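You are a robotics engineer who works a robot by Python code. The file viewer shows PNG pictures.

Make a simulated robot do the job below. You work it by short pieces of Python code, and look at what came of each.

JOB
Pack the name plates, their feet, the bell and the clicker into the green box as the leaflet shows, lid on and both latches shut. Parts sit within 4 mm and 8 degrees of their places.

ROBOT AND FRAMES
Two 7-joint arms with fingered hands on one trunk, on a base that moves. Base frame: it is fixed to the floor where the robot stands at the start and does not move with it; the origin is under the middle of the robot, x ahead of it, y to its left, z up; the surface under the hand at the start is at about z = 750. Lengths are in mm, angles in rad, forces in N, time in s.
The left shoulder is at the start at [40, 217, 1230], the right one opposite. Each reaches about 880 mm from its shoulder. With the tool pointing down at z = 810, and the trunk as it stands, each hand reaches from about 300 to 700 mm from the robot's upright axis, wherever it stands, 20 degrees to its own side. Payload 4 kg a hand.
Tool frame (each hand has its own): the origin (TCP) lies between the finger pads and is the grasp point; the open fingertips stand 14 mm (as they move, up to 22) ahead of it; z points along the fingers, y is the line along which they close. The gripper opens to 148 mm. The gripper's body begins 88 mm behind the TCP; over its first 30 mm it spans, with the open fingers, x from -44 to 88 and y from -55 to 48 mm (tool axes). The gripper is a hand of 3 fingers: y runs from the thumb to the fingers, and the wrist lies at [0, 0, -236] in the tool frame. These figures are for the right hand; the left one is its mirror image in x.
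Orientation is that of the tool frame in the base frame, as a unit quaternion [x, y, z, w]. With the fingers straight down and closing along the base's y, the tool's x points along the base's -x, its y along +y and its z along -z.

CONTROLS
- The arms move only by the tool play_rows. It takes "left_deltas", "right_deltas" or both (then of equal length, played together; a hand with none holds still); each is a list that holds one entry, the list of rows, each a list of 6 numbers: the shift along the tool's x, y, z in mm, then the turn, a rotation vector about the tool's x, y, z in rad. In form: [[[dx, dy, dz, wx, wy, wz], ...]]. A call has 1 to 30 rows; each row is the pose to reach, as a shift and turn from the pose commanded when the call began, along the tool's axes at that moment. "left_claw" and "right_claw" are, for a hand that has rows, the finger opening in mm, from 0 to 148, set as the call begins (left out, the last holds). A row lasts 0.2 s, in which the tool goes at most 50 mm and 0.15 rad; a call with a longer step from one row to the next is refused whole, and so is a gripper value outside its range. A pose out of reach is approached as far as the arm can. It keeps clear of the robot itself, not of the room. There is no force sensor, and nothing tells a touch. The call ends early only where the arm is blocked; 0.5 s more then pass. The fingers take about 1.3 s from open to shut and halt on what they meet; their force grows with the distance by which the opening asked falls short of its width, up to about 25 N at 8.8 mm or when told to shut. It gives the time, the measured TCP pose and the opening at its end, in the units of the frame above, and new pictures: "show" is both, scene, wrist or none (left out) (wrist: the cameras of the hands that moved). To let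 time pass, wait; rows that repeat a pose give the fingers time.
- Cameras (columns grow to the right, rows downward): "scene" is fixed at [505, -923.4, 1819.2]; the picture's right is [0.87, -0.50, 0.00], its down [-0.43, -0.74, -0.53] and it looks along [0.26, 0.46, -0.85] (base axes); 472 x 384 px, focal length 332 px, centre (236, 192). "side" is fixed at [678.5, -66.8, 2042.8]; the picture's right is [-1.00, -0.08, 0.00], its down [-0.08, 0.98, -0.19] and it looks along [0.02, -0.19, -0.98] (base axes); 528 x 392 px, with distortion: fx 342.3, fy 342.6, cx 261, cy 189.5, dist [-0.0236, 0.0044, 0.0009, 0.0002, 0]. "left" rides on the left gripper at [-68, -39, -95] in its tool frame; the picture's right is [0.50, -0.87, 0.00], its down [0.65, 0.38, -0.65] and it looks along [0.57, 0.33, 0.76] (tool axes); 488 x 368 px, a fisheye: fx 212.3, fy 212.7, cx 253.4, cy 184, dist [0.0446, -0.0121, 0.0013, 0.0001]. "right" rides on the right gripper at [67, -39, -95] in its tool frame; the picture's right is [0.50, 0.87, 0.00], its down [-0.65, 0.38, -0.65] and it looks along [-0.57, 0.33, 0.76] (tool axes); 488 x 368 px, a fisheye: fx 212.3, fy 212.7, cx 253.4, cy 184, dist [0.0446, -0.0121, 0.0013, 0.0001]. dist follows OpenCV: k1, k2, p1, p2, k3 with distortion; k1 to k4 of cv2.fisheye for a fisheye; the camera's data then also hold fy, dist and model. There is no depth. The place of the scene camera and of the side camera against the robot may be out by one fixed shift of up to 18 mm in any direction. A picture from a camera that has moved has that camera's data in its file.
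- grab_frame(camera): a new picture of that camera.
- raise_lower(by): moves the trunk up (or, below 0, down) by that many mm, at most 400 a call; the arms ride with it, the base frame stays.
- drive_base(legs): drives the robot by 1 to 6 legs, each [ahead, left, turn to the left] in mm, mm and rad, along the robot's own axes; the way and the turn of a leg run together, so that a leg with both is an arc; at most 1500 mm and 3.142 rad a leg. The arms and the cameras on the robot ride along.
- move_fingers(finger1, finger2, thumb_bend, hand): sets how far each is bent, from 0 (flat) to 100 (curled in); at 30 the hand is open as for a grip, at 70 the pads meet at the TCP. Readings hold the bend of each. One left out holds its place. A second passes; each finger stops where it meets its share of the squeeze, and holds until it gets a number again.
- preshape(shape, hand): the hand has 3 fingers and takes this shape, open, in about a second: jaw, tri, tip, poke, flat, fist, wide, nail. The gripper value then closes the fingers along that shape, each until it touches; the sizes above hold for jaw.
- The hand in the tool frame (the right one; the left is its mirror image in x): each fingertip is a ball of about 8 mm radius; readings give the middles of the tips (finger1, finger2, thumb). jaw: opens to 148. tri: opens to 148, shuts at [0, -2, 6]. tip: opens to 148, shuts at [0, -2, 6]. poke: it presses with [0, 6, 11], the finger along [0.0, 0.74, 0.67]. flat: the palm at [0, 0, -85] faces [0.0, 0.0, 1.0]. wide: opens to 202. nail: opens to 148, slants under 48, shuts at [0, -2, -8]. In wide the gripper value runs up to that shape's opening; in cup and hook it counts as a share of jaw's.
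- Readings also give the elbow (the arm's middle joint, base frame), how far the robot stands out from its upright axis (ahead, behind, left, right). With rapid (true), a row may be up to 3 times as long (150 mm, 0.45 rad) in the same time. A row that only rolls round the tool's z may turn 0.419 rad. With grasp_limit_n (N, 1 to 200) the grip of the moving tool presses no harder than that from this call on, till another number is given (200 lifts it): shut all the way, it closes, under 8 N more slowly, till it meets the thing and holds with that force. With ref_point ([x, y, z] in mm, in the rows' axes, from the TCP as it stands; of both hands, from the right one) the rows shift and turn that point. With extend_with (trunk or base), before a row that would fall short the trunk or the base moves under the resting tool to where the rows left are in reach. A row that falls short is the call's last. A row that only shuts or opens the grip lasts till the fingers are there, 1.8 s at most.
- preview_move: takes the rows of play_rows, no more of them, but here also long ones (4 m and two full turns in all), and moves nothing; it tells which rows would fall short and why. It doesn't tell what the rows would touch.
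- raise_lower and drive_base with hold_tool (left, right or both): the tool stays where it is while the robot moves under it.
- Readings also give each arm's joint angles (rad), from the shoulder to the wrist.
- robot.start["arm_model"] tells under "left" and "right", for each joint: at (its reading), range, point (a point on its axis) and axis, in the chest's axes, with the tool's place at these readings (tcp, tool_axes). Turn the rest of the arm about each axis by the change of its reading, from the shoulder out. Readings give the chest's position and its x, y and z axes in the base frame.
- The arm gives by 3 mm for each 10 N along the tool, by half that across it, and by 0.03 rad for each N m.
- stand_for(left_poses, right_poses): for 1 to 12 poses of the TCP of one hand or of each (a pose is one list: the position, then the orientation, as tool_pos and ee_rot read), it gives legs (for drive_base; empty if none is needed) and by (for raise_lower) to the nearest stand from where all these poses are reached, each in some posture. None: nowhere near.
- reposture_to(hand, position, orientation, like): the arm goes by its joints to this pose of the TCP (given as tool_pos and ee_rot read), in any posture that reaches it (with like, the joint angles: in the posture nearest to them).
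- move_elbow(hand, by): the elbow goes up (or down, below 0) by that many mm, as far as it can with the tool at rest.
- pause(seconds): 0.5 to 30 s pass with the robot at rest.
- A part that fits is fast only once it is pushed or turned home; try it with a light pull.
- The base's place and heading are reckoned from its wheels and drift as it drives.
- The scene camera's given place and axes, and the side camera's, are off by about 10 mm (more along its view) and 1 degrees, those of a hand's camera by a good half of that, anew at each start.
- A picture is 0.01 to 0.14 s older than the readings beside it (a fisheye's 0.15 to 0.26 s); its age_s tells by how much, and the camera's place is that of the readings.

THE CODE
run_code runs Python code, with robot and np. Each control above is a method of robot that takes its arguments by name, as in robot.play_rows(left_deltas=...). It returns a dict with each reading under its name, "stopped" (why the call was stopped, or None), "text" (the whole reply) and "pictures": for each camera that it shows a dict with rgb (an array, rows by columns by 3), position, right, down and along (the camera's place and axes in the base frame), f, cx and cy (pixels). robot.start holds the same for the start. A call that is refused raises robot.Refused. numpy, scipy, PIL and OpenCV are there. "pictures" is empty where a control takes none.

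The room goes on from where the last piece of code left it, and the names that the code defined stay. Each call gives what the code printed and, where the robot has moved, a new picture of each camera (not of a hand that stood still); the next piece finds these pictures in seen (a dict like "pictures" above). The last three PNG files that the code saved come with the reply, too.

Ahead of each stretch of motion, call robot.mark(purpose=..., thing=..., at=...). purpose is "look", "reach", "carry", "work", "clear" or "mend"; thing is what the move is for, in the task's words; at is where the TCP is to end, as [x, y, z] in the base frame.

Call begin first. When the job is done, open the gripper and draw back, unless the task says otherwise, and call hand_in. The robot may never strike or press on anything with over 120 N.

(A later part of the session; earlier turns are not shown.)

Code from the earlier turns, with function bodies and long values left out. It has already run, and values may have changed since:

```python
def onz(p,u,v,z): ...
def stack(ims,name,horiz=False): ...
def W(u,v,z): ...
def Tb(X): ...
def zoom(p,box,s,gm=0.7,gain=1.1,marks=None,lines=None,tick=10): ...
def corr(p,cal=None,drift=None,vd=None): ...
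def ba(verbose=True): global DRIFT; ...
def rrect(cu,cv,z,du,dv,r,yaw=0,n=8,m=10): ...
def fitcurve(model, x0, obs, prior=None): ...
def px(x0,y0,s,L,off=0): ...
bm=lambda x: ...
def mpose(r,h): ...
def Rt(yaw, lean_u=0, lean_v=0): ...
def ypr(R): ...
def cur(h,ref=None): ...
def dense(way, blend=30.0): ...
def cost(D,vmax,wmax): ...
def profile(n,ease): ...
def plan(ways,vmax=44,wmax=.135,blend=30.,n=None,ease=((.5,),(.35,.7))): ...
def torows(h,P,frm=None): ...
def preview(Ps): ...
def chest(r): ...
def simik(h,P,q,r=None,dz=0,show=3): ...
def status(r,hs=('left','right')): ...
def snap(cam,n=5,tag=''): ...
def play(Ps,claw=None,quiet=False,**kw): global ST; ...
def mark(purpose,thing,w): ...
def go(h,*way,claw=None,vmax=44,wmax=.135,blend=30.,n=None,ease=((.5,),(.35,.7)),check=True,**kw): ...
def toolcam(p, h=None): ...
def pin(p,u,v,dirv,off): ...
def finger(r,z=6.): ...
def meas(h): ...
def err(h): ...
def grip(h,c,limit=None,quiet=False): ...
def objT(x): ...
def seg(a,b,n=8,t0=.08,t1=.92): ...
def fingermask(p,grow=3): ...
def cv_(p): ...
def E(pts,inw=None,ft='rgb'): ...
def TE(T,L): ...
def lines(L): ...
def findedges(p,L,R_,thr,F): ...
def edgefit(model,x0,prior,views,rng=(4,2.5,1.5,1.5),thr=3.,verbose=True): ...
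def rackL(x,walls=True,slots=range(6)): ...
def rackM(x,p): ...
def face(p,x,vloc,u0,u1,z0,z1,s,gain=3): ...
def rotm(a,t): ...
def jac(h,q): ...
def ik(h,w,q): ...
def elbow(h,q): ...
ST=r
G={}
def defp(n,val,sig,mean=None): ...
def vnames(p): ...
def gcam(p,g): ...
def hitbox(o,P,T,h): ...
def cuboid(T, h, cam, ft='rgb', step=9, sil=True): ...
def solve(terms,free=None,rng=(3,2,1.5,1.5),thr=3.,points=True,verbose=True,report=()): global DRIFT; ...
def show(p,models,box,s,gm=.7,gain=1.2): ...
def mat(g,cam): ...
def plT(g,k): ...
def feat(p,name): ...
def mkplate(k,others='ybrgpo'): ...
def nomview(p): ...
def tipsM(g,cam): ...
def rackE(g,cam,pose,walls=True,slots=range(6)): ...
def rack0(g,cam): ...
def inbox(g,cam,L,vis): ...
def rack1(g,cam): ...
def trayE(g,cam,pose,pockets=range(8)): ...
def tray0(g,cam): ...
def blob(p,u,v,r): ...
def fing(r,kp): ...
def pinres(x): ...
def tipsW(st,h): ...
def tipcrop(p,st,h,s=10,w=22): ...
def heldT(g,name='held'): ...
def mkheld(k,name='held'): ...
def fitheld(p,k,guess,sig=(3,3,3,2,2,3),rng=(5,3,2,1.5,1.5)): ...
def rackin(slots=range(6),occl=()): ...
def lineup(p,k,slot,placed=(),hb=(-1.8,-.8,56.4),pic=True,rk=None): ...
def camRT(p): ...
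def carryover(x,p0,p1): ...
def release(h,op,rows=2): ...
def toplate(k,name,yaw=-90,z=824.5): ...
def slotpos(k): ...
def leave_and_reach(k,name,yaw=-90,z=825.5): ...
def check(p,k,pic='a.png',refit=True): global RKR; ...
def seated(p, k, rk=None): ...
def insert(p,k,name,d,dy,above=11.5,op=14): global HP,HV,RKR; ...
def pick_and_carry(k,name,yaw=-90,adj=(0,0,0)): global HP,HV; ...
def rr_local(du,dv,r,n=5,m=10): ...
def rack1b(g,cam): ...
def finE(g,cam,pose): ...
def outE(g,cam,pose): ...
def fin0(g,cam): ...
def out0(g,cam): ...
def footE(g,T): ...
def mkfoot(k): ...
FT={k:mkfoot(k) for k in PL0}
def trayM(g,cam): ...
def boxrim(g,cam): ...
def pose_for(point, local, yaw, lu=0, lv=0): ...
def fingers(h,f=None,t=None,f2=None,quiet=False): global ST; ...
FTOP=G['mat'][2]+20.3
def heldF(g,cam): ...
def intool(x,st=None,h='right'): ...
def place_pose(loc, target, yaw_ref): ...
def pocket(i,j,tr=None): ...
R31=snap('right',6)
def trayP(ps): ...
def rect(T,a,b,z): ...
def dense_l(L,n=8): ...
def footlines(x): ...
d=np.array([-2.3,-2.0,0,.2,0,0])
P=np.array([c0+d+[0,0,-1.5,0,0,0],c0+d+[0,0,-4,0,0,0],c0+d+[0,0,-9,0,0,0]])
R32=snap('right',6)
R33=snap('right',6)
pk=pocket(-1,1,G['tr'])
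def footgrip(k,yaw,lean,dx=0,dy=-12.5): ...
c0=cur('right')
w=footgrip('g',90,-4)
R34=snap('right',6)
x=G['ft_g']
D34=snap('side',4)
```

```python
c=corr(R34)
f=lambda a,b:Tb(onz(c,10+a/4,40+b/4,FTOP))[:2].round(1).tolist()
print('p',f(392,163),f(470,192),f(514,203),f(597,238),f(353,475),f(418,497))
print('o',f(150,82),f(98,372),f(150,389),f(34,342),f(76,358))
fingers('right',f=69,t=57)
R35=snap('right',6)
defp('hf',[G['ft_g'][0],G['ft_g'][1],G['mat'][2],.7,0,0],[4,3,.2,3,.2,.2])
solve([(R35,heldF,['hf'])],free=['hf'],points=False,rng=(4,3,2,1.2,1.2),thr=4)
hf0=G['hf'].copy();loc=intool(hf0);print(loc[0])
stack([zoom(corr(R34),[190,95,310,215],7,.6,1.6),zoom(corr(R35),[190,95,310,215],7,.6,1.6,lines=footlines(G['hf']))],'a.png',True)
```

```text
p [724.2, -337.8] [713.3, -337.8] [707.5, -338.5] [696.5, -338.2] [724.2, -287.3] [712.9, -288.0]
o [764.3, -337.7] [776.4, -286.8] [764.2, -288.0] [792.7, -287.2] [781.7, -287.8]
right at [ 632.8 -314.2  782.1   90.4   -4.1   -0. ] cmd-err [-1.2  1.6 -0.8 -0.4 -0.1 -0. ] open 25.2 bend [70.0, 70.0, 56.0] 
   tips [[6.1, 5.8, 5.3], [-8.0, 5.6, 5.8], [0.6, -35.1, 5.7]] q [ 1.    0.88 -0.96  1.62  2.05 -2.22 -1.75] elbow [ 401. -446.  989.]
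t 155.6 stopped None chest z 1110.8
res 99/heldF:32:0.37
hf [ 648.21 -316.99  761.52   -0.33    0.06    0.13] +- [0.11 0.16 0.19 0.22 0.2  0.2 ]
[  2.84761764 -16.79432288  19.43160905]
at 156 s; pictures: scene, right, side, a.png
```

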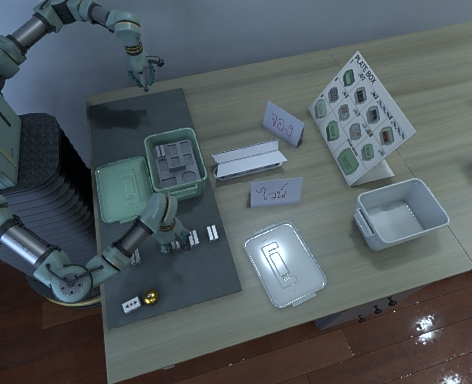

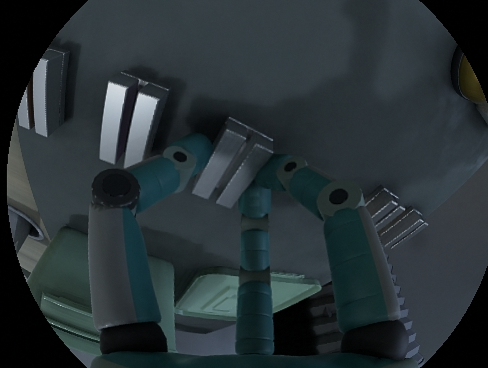

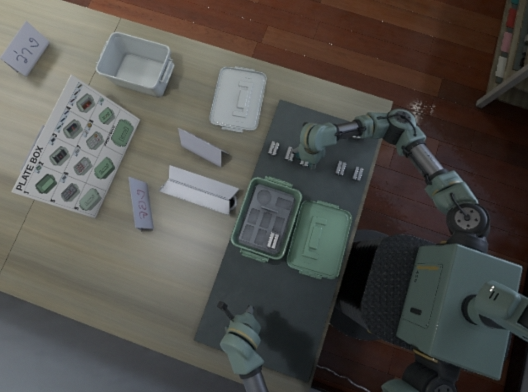

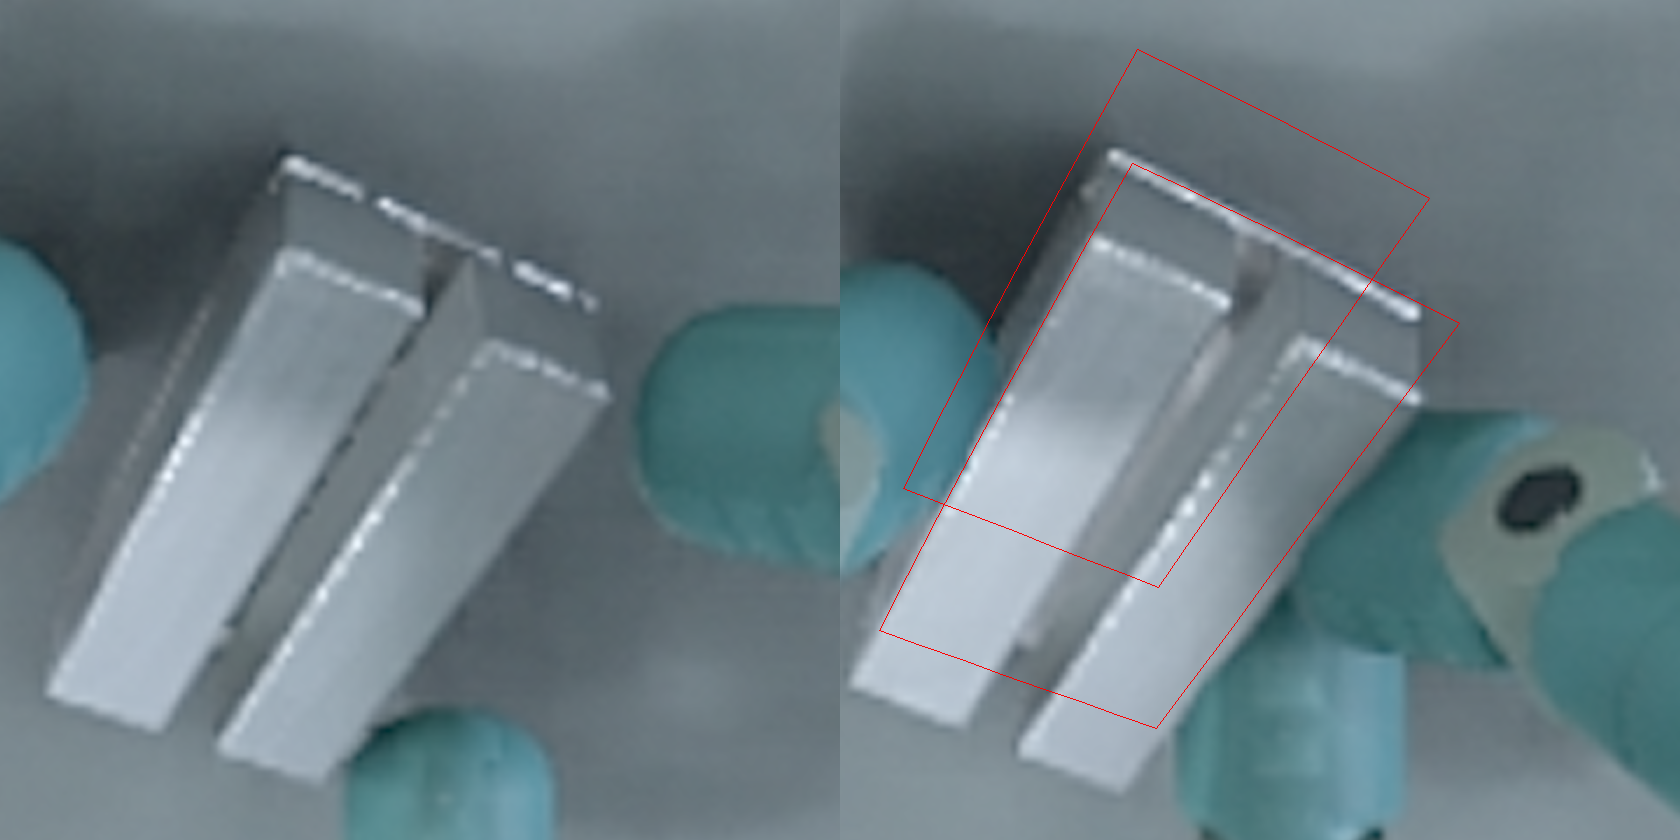

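```python
G['ft_p']=np.array([710.4,-313.0,0.]);G['ft_o']=np.array([778.2,-312.7,0.])
def fitheld(p0,p1,k,sig=(2,2,1.,3,1.,1.)):
    # foot k fitted in p0 (before closing); guess in p1 from the finger tips, then fit
    x=G['ft_'+k];x0=np.array([x[0],x[1],G['mat'][2],x[2],0,0]);x1=carryover(x0,p0,p1)
    tp=np.array(p1['st']['right_fingertips']);yc=(tp[:2,1].mean()+tp[2,1])/2
    pp,R=mpose(p0['st'],'right');yt=(R.T@(W(x[0],x[1],FTOP-6)-pp))[1]
    d=Tb(R[:,1]*(yc-yt));x1[:2]+=d[:2];print('guess',x1.round(1),'slide',round(yc-yt,1))
    defp('hf',x1,sig);solve([(p1,heldF,['hf'])],free=['hf'],points=False,rng=(3,2,1.5,1.2,1.2),thr=4);return G['hf'].copy()
hf0=fitheld(R34,R35,'g');loc=intool(hf0);print(loc[0])
stack([zoom(corr(R35),[190,95,310,215],7,.6,1.6),zoom(corr(R35),[190,95,310,215],7,.6,1.6,lines=footlines(G['hf']))],'a.png',True)
```

```text
guess [ 647.9 -311.5  761.9    0.6    0.     0.1] slide -2.5
res 99/heldF:42:0.19
hf [ 647.97 -311.37  764.21   -0.9     1.29    2.57] +- [0.26 0.45 0.45 0.21 0.42 0.55]
[ -2.77815458 -16.39807137  16.77049199]
at 156 s; pictures: a.png
```

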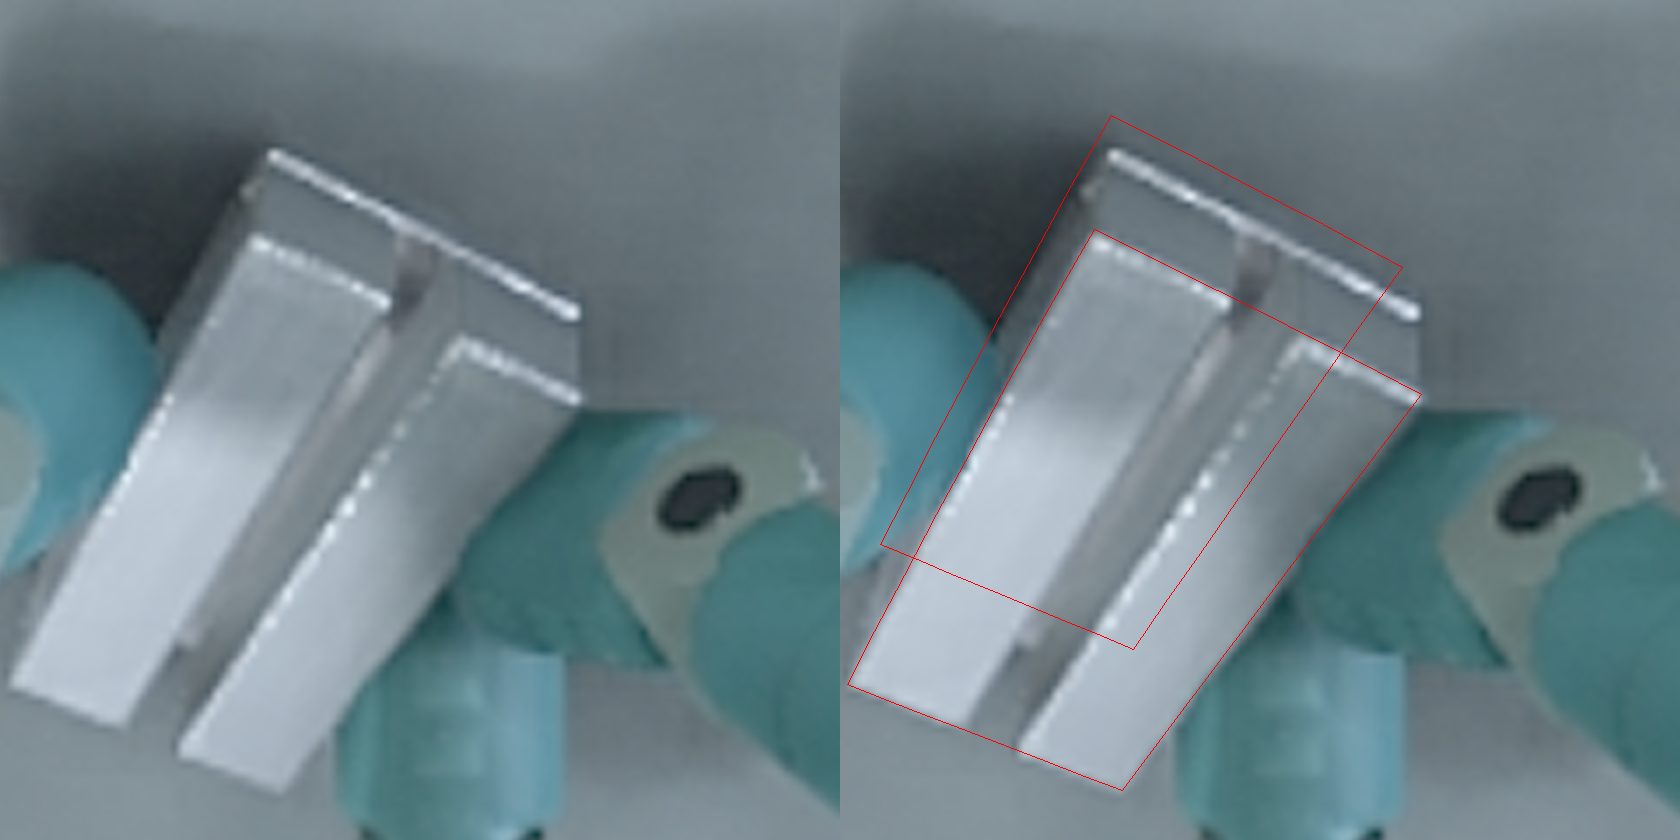

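```python
TRR=np.array([714.4,-45.4,832.7,.33,0,0])
def footB(g,cam,key='hf'):
    # top edges plus the base's bottom edges that face the camera
    T=objT(g[key]);L,vis=footE(g,T);o=np.array(cam['position']);c0_=T(np.zeros(3));ol=(o-c0_)@(T(np.eye(3))-c0_).T
    e=np.sign(ol[1]);L2=TE(T,[E(seg((-14,e*25,0),(14,e*25,0),10),(0,-e,0),'lum')])
    return L+L2,np.r_[vis,np.ones(10,bool)]
hf0=np.array([647.6,-311.6,763.6,-.9,.8,3.5]);loc=intool(hf0)
pk=pocket(-1,0,TRR);w=place_pose(loc,[pk[0],pk[1],pk[2]+5.5,.33,.5,1.5],90);print(pk,w)
w[5]=0
c0=cur('right');mark('carry','foot',w)
go('right',[*c0[:2],835,*c0[3:]],[c0[0]+3,-262,930,*w[3:]],[w[0]+2,w[1]-22,930,*w[3:]],[w[0]+1,w[1],900,*w[3:]],w,blend=25)
R36=snap('right',6)
G['hf']=carryover(hf0,R35,R36);print(G['hf']);hfc=G['hf'].copy()
defp('tr',TRR,[3,3,3,1,.3,.3])
solve([(R36,trayP([1,2,4,5]),['tr'])],free=['tr'],points=False,rng=(5,3,2,1.2,1.2),thr=6);pk=pocket(-1,0,G['tr']);print(pk)
show(R36,[heldF,trayM],[60,0,400,250],4).save('a.png')
stack([zoom(corr(R36),[190,95,310,215],7,.6,1.6),zoom(corr(R36),[190,95,310,215],7,.6,1.6,lines=footlines(G['hf']))],'b.png',True)
```

```text
[668.36705466 -36.71776479 842.6663492 ] [653.00418908 -39.60279505 866.1484104   91.56726568  -2.06152074  -0.33542404]
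right at [653.3 -38.3 868.1  91.2  -2.4  -0.1] cmd-err [ 0.3  1.3  2.  -0.3 -0.3 -0.1] open 25.0 bend [70.0, 69.0, 56.0] 
   tips [[6.1, 5.8, 5.3], [-8.0, 5.6, 5.8], [0.6, -35.1, 5.7]] q [ 1.37  0.36 -1.28  1.6   2.24 -2.26 -1.15] elbow [ 527. -284. 1052.]
t 159.3 stopped None chest z 1111.9
[668.22676129 -36.44424849 847.19709698   0.05663938   0.76219375   1.82991957]
res 100/trayS:36:0.14
tr [714.91 -46.12 833.77   0.45  -0.1   -0.19] +- [0.19 0.25 0.43 0.16 0.21 0.21]
[668.82596537 -37.51981044 843.57471534]
at 159 s; pictures: scene, right, side, a.png, b.png
```

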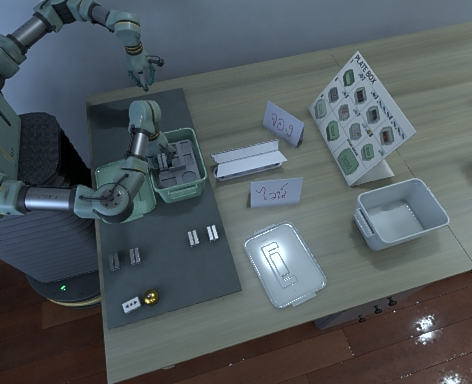

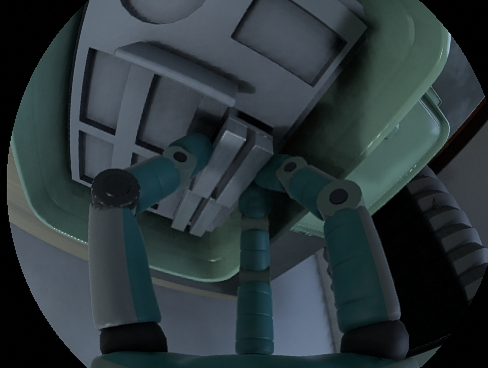

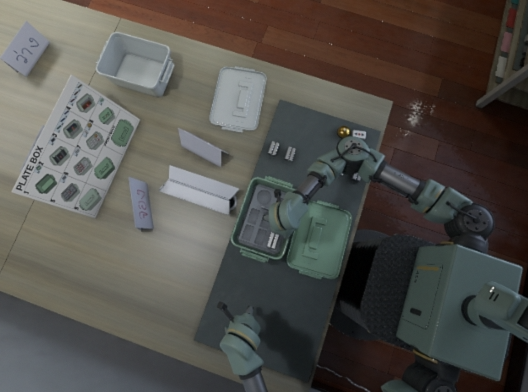

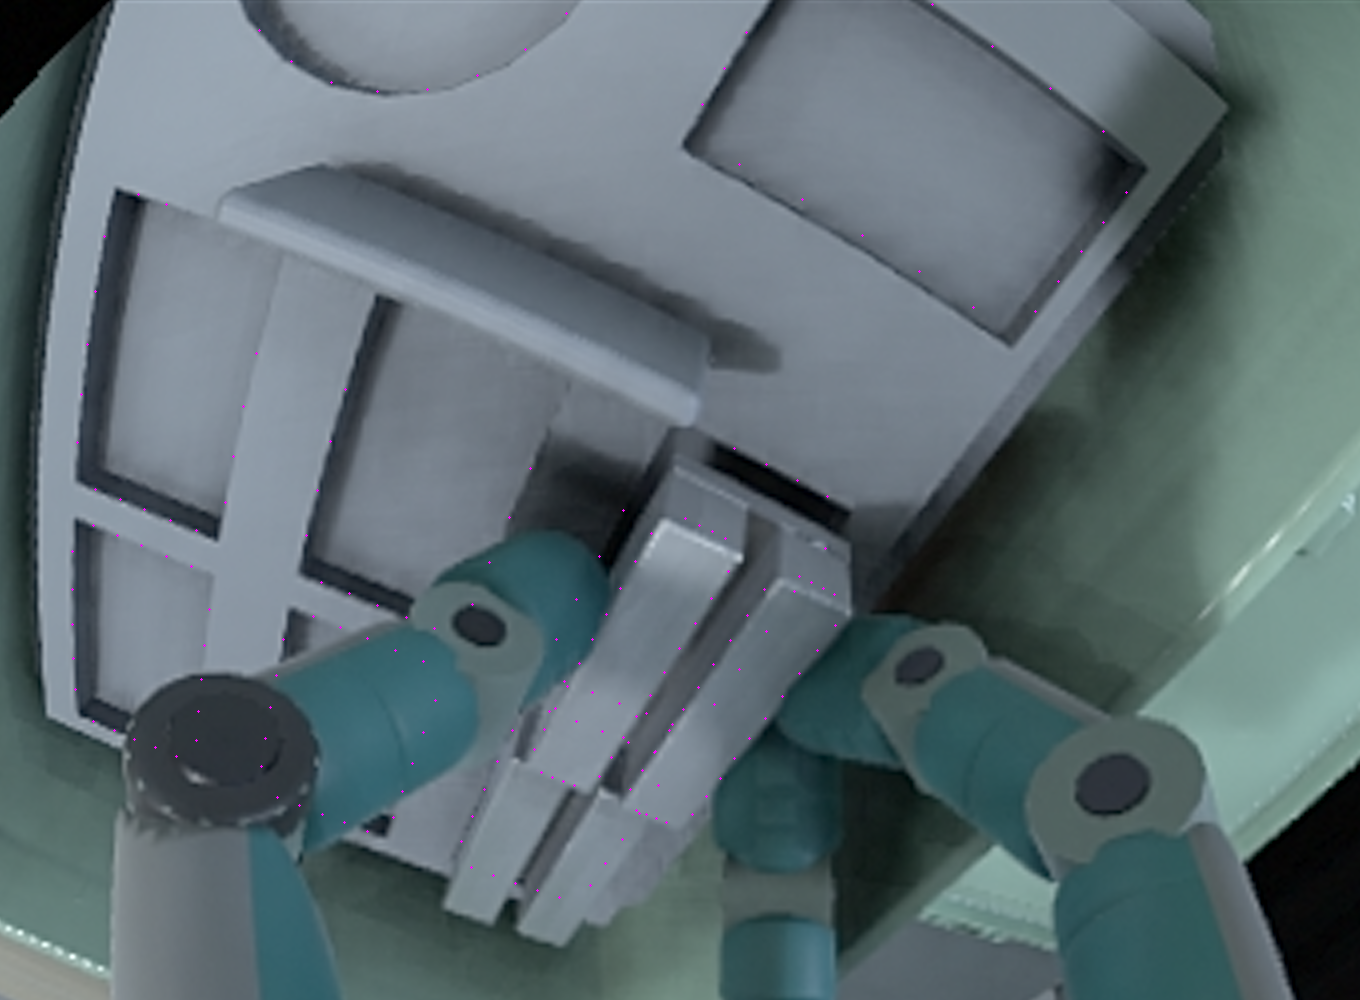

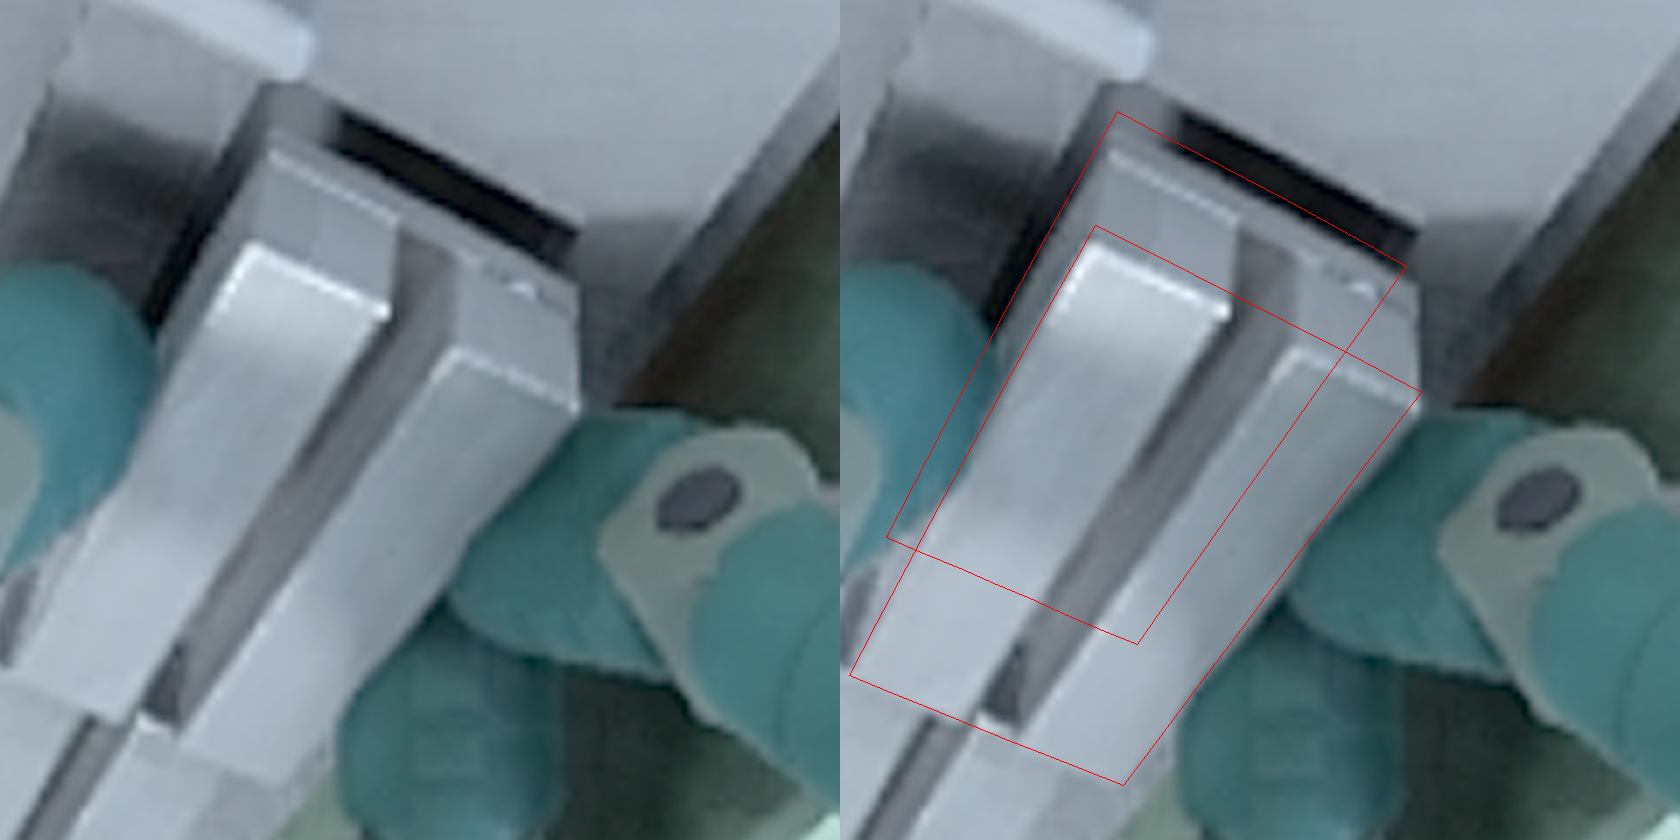

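```python
defp('hf',hfc+[0,1,0,0,0,0],[2,2,1.5,2,2,2])
solve([(R36,footB,['hf'])],free=['hf'],points=False,rng=(2.5,2,1.5,1.2,1.2),thr=3)
solve([(R36,trayP([1,2,5,6,7]),['tr'])],free=['tr'],points=False,rng=(2,1.2,1.2),thr=6);pk=pocket(-1,0,G['tr']);print(pk)
c=corr(R36)
print([Tb(onz(c,190+a/7,95+b/7,pk[2]))[:2].round(1).tolist() for a,b in[(582,233),(345,108),(262,85),(143,320)]])
for z in (845,847,849): print(z,[Tb(onz(c,190+a/7,95+b/7,z))[:2].round(1).tolist() for a,b in[(277,125),(577,283)]])
def pklines(pk,a=30.5,b=52.3): return [dense_l(rect(objT([*pk,G['tr'][3],0,0]),a,b,0))]
stack([zoom(c,[190,95,310,215],7,.6,1.6,lines=pklines(pk)),zoom(c,[190,95,310,215],7,.6,1.6,lines=footlines(G['hf']))],'b.png',True)
```

```text
res 100/footB:53:0.11
hf [668.1  -35.41 846.67  -0.2    0.31   1.15] +- [0.24 0.18 0.24 0.18 0.24 0.61]
res 100/trayS:51:0.08
tr [714.79 -45.97 833.94   0.36  -0.27  -0.11] +- [0.06 0.1  0.12 0.05 0.13 0.17]
[668.73737147 -37.26531514 843.77788173]
[[653.6, -63.5], [677.1, -63.4], [684.1, -61.9], [683.3, -36.6]]
845 [[681.5, -59.8], [651.6, -59.6]]
847 [[681.8, -60.6], [652.5, -60.4]]
849 [[682.1, -61.4], [653.3, -61.2]]
at 159 s; pictures: b.png
```

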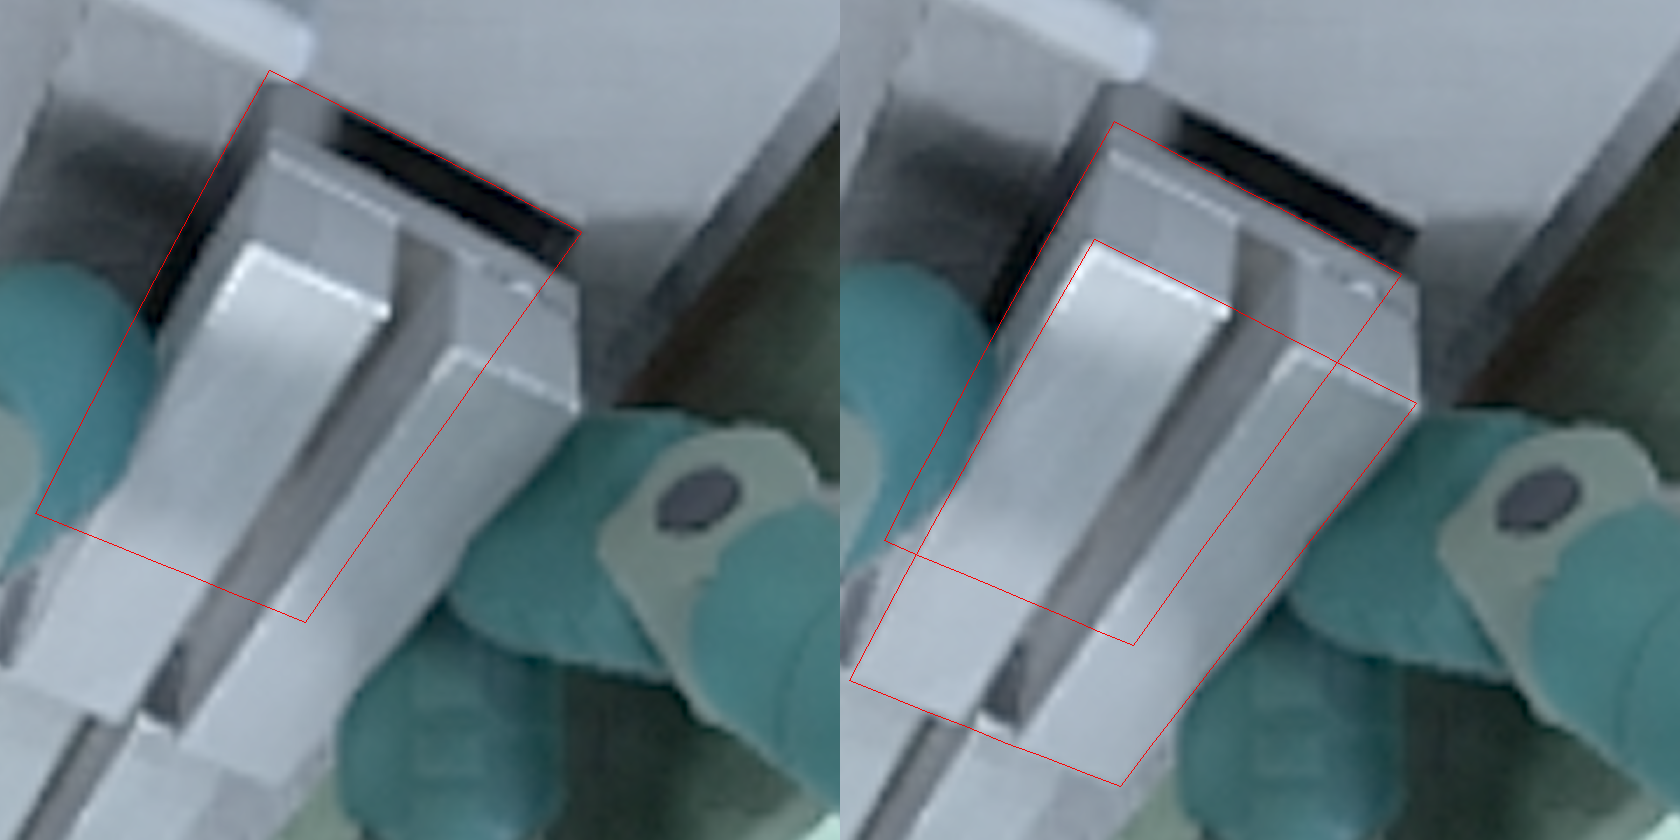

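```python
hfc=np.array([667.5,-35.6,847.3,-.1,.3,2.5])
def insert(d,dz,thing='foot'):
    c0=cur('right');d=np.array([d[0],d[1],0,d[2],0,0])
    P=np.array([c0+d+[0,0,-.6,0,0,0],c0+d+[0,0,-dz*.4,0,0,0],c0+d+[0,0,-dz,0,0,0]])
    mark('carry',thing,P[-1]);play({'right':P})
insert([1.25,-1.7,.4],6.5)
R37=snap('right',6)
G['hf']=carryover(hfc,R36,R37);print(G['hf'])
solve([(R37,trayP([1,2,5,6,7]),['tr'])],free=['tr'],points=False,rng=(3,2,1.2,1.2),thr=6);pk=pocket(-1,0,G['tr']);print(pk)
stack([zoom(corr(R37),[190,95,310,215],7,.6,1.6),zoom(corr(R37),[190,95,310,215],7,.6,1.6,lines=footlines(G['hf'])[1:]+pklines(pk))],'a.png',True)
```

```text
right at [654.6 -40.3 862.5  92.   -2.   -0.4] cmd-err [ 0.3  1.   2.9  0.   0.1 -0.4] open 24.9 bend [70.0, 69.0, 56.0] 
   tips [[6.1, 5.8, 5.3], [-8.0, 5.6, 5.8], [0.6, -35.1, 5.7]] q [ 1.35  0.36 -1.28  1.6   2.21 -2.26 -1.17] elbow [ 526. -281. 1048.]
t 160.2 stopped None chest z 1111.9
[668.70534447 -37.01158208 841.96107929   0.50647965   0.13093865   2.19446021]
res 101/trayS:53:0.13
tr [714.14 -44.23 832.39   0.49  -0.23  -0.06] +- [0.06 0.08 0.1  0.05 0.12 0.16]
[668.06984428 -35.63970196 842.2698416 ]
at 160 s; pictures: scene, right, side, a.png
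```

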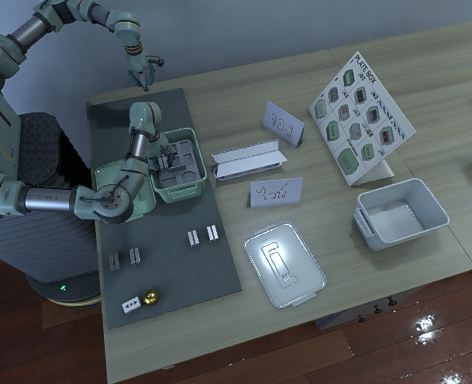

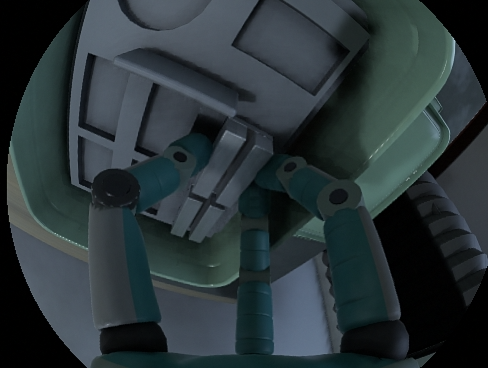

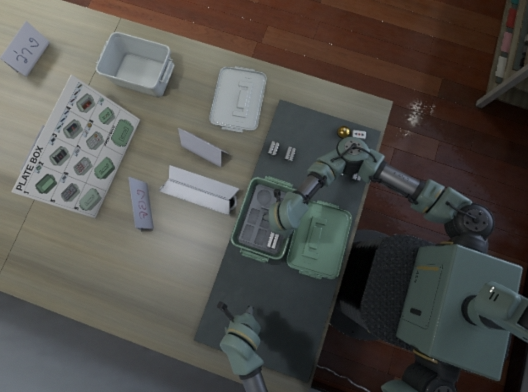

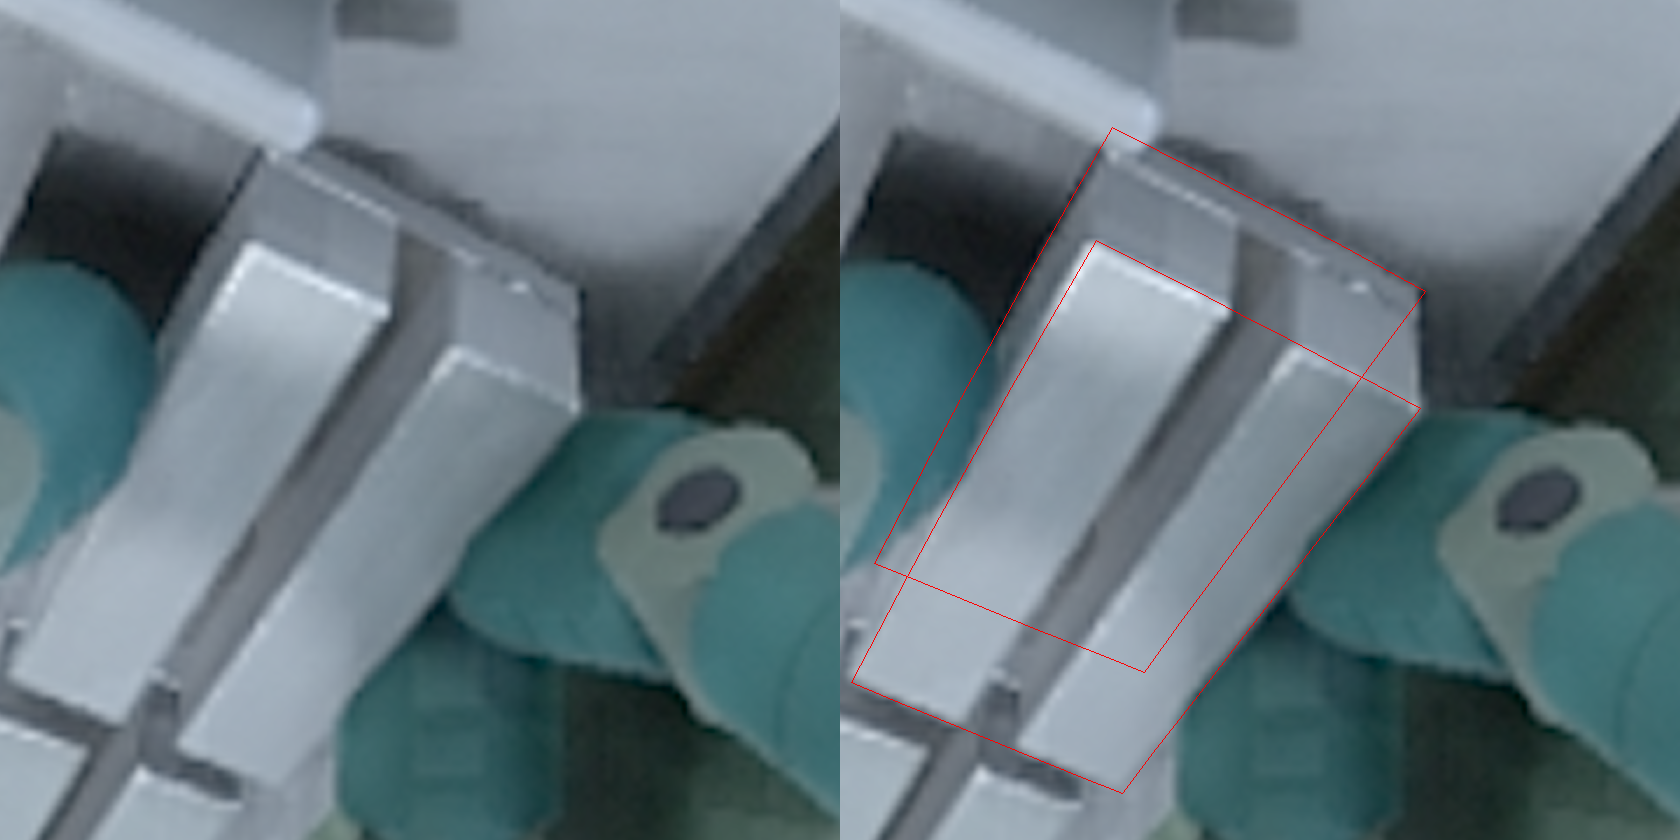

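```python
c0=cur('right');P=np.array([c0+[-.4,1.4,1.5,0,0,0],c0+[-.4,1.4,-.8,0,0,0]])
mark('carry','foot',P[-1]);play({'right':P})
R38=snap('right',6)
G['hf']=carryover(hfc,R36,R38);print(G['hf'])
solve([(R38,trayP([1,2,5,6,7]),['tr'])],free=['tr'],points=False,rng=(3,2,1.2,1.2),thr=6);pk=pocket(-1,0,G['tr']);print(pk)
stack([zoom(corr(R38),[190,95,310,215],7,.6,1.6),zoom(corr(R38),[190,95,310,215],7,.6,1.6,lines=footlines(G['hf'])[1:]+pklines(pk))],'a.png',True)
```

```text
right at [654.4 -40.4 858.2  91.8  -2.1  -0.3] cmd-err [ 0.6 -0.5 -0.6 -0.1 -0.  -0.3] open 24.9 bend [70.0, 69.0, 56.0] 
   tips [[6.1, 5.8, 5.3], [-8.0, 5.6, 5.8], [0.6, -35.1, 5.7]] q [ 1.35  0.35 -1.28  1.6   2.21 -2.26 -1.17] elbow [ 527. -281. 1046.]
t 161.0 stopped None chest z 1111.9
[668.50793918 -36.5628264  840.02860508   0.37056888  -0.02899602   2.12953214]
res 102/trayS:50:0.11
tr [713.71 -44.75 833.46   0.25  -0.3    0.01] +- [0.06 0.09 0.11 0.06 0.13 0.16]
[667.69039458 -35.95657345 843.39398297]
at 161 s; pictures: scene, side, a.png
```

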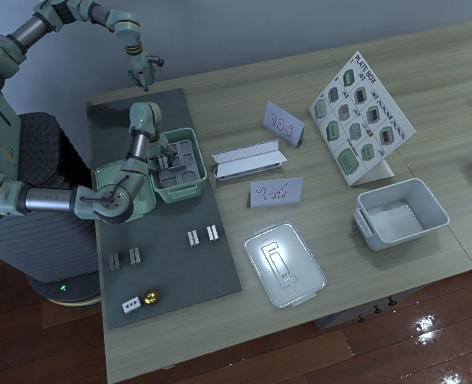

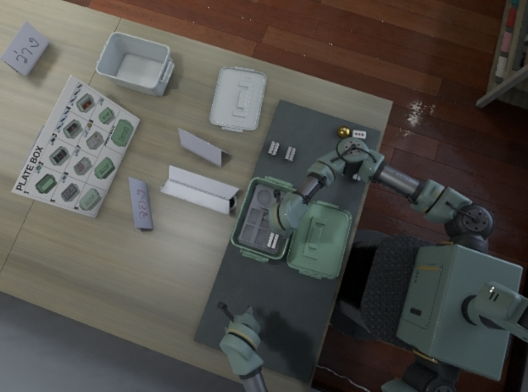

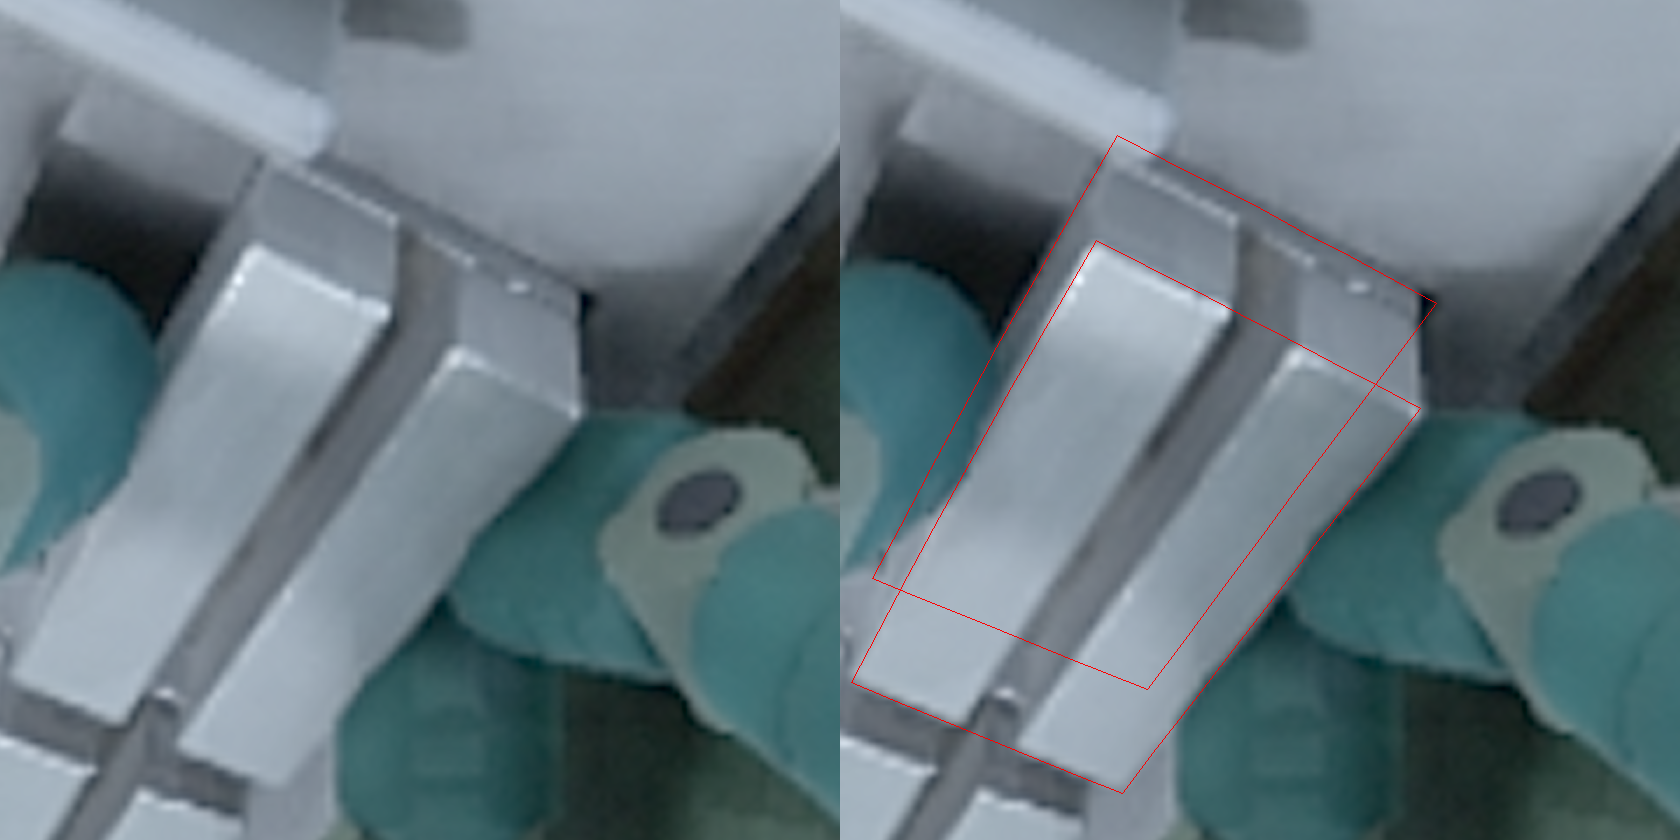

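```python
c0=cur('right')
mark('clear','foot',c0+[0,0,60,0,0,0])
fingers('right',f=67,t=50)
R39=snap('right',6)
solve([(R39,trayP([1,2,5,6,7]),['tr'])],free=['tr'],points=False,rng=(3,2,1.2,1.2),thr=6);pk=pocket(-1,0,G['tr']);print(pk)
stack([zoom(corr(R39),[170,95,310,245],6,.6,1.6),zoom(corr(R39),[170,95,310,245],6,.6,1.6,lines=footlines([pk[0],pk[1],pk[2]-7,.3,0,0])[1:]+pklines(pk))],'a.png',True)
w=footgrip('p',-90,2,dy=-17.5);print(w)
ways=[c0+[0,0,25,0,0,0],[c0[0]+2,c0[1],925,*c0[3:]],[w[0],-255,925,-40,0,0],[w[0],w[1],850,*w[3:]],w]
P=plan({'right':ways},blend=25,wmax=.3,ease=((.3,.7),(.3,.65)))['right'];print(P.round())
simik('right',P,ST['right_joint angles'],show=2);preview({'right':P});
```

```text
right at [654.9 -40.6 857.9  91.8  -2.1  -0.3] cmd-err [ 1.  -0.7 -0.9 -0.1 -0.  -0.3] open 39.5 bend [67.0, 67.0, 50.0] 
   tips [[10.5, 8.6, 6.1], [-12.1, 7.6, 5.8], [0.0, -44.7, 6.2]] q [ 1.34  0.35 -1.26  1.6   2.21 -2.29 -1.16] elbow [ 526. -280. 1036.]
t 162.3 stopped None chest z 1111.1
res 103/trayS:47:0.13
tr [714.23 -44.75 834.04   0.26  -0.33   0.02] +- [0.07 0.09 0.11 0.06 0.14 0.17]
[668.20798747 -35.95739274 843.97231457]
[ 727.68692239 -313.          782.60075829  -90.            2.            0.        ]
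[[ 654.  -40.  872.   92.   -2.   -0.]
 [ 655.  -40.  901.   92.   -2.   -0.]
 [ 661.  -56.  925.   82.   -2.   -0.]
 [ 670.  -83.  925.   66.   -2.   -0.]
 [ 679. -110.  925.   49.   -1.   -0.]
 [ 688. -136.  925.   33.   -1.   -0.]
 [ 697. -163.  925.   16.   -1.   -0.]
 [ 706. -190.  925.   -0.   -1.   -0.]
 [ 715. -217.  925.  -17.   -0.   -0.]
 [ 724. -244.  925.  -33.   -0.   -0.]
 [ 728. -266.  910.  -50.    0.    0.]
 [ 728. -286.  886.  -66.    1.    0.]
 [ 728. -305.  861.  -83.    2.    0.]
 [ 728. -313.  823.  -90.    2.    0.]
 [ 728. -313.  795.  -90.    2.    0.]
 [ 728. -313.  783.  -90.    2.    0.]]
0 [654. -40. 872.  92.  -2.  -0.] [ 1.36  0.36 -1.26  1.58  2.24 -2.29 -1.17] elbow [ 528. -278. 1048.] err 0.0
2 [661. -56. 925.  82.  -2.  -0.] [ 1.51  0.39 -1.31  1.56  2.38 -2.29 -1.02] elbow [ 530. -290. 1098.] err 0.0
4 [ 679. -110.  925.   49.   -1.   -0.] [ 1.57  0.5  -1.4   1.53  2.34 -2.17 -0.65] elbow [ 515. -327. 1116.] err 0.0
6 [ 697. -163.  925.   16.   -1.   -0.] [ 1.62  0.59 -1.5   1.47  2.32 -2.08 -0.28] elbow [ 500. -356. 1131.] err 0.0
8 [ 715. -217.  925.  -17.   -0.   -0.] [ 1.67  0.66 -1.59  1.37  2.31 -2.    0.09] elbow [ 487. -376. 1143.] err 0.0
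10 [ 728. -266.  910.  -50.    0.    0.] [ 1.69  0.71 -1.68  1.29  2.27 -1.89  0.48] elbow [ 476. -391. 1145.] err 0.0
12 [ 728. -305.  861.  -83.    2.    0.] [ 1.64  0.77 -1.76  1.28  2.17 -1.71  0.89] elbow [ 463. -409. 1127.] err 0.0
14 [ 728. -313.  795.  -90.    2.    0.] [ 1.52  0.76 -1.77  1.24  2.06 -1.56  0.93] elbow [ 464. -408. 1093.] err 0.0
15 [ 728. -313.  783.  -90.    2.    0.] [ 1.5   0.76 -1.77  1.23  2.04 -1.53  0.91] elbow [ 465. -406. 1086.] err 0.0
every row is in reach
right fingertips at the last pose, as now bent (base frame): [[641.0, -471.0, 777.0], [635.0, -493.0, 777.0], [587.0, -469.0, 775.0]]
at 162 s; pictures: scene, right, side, a.png
```

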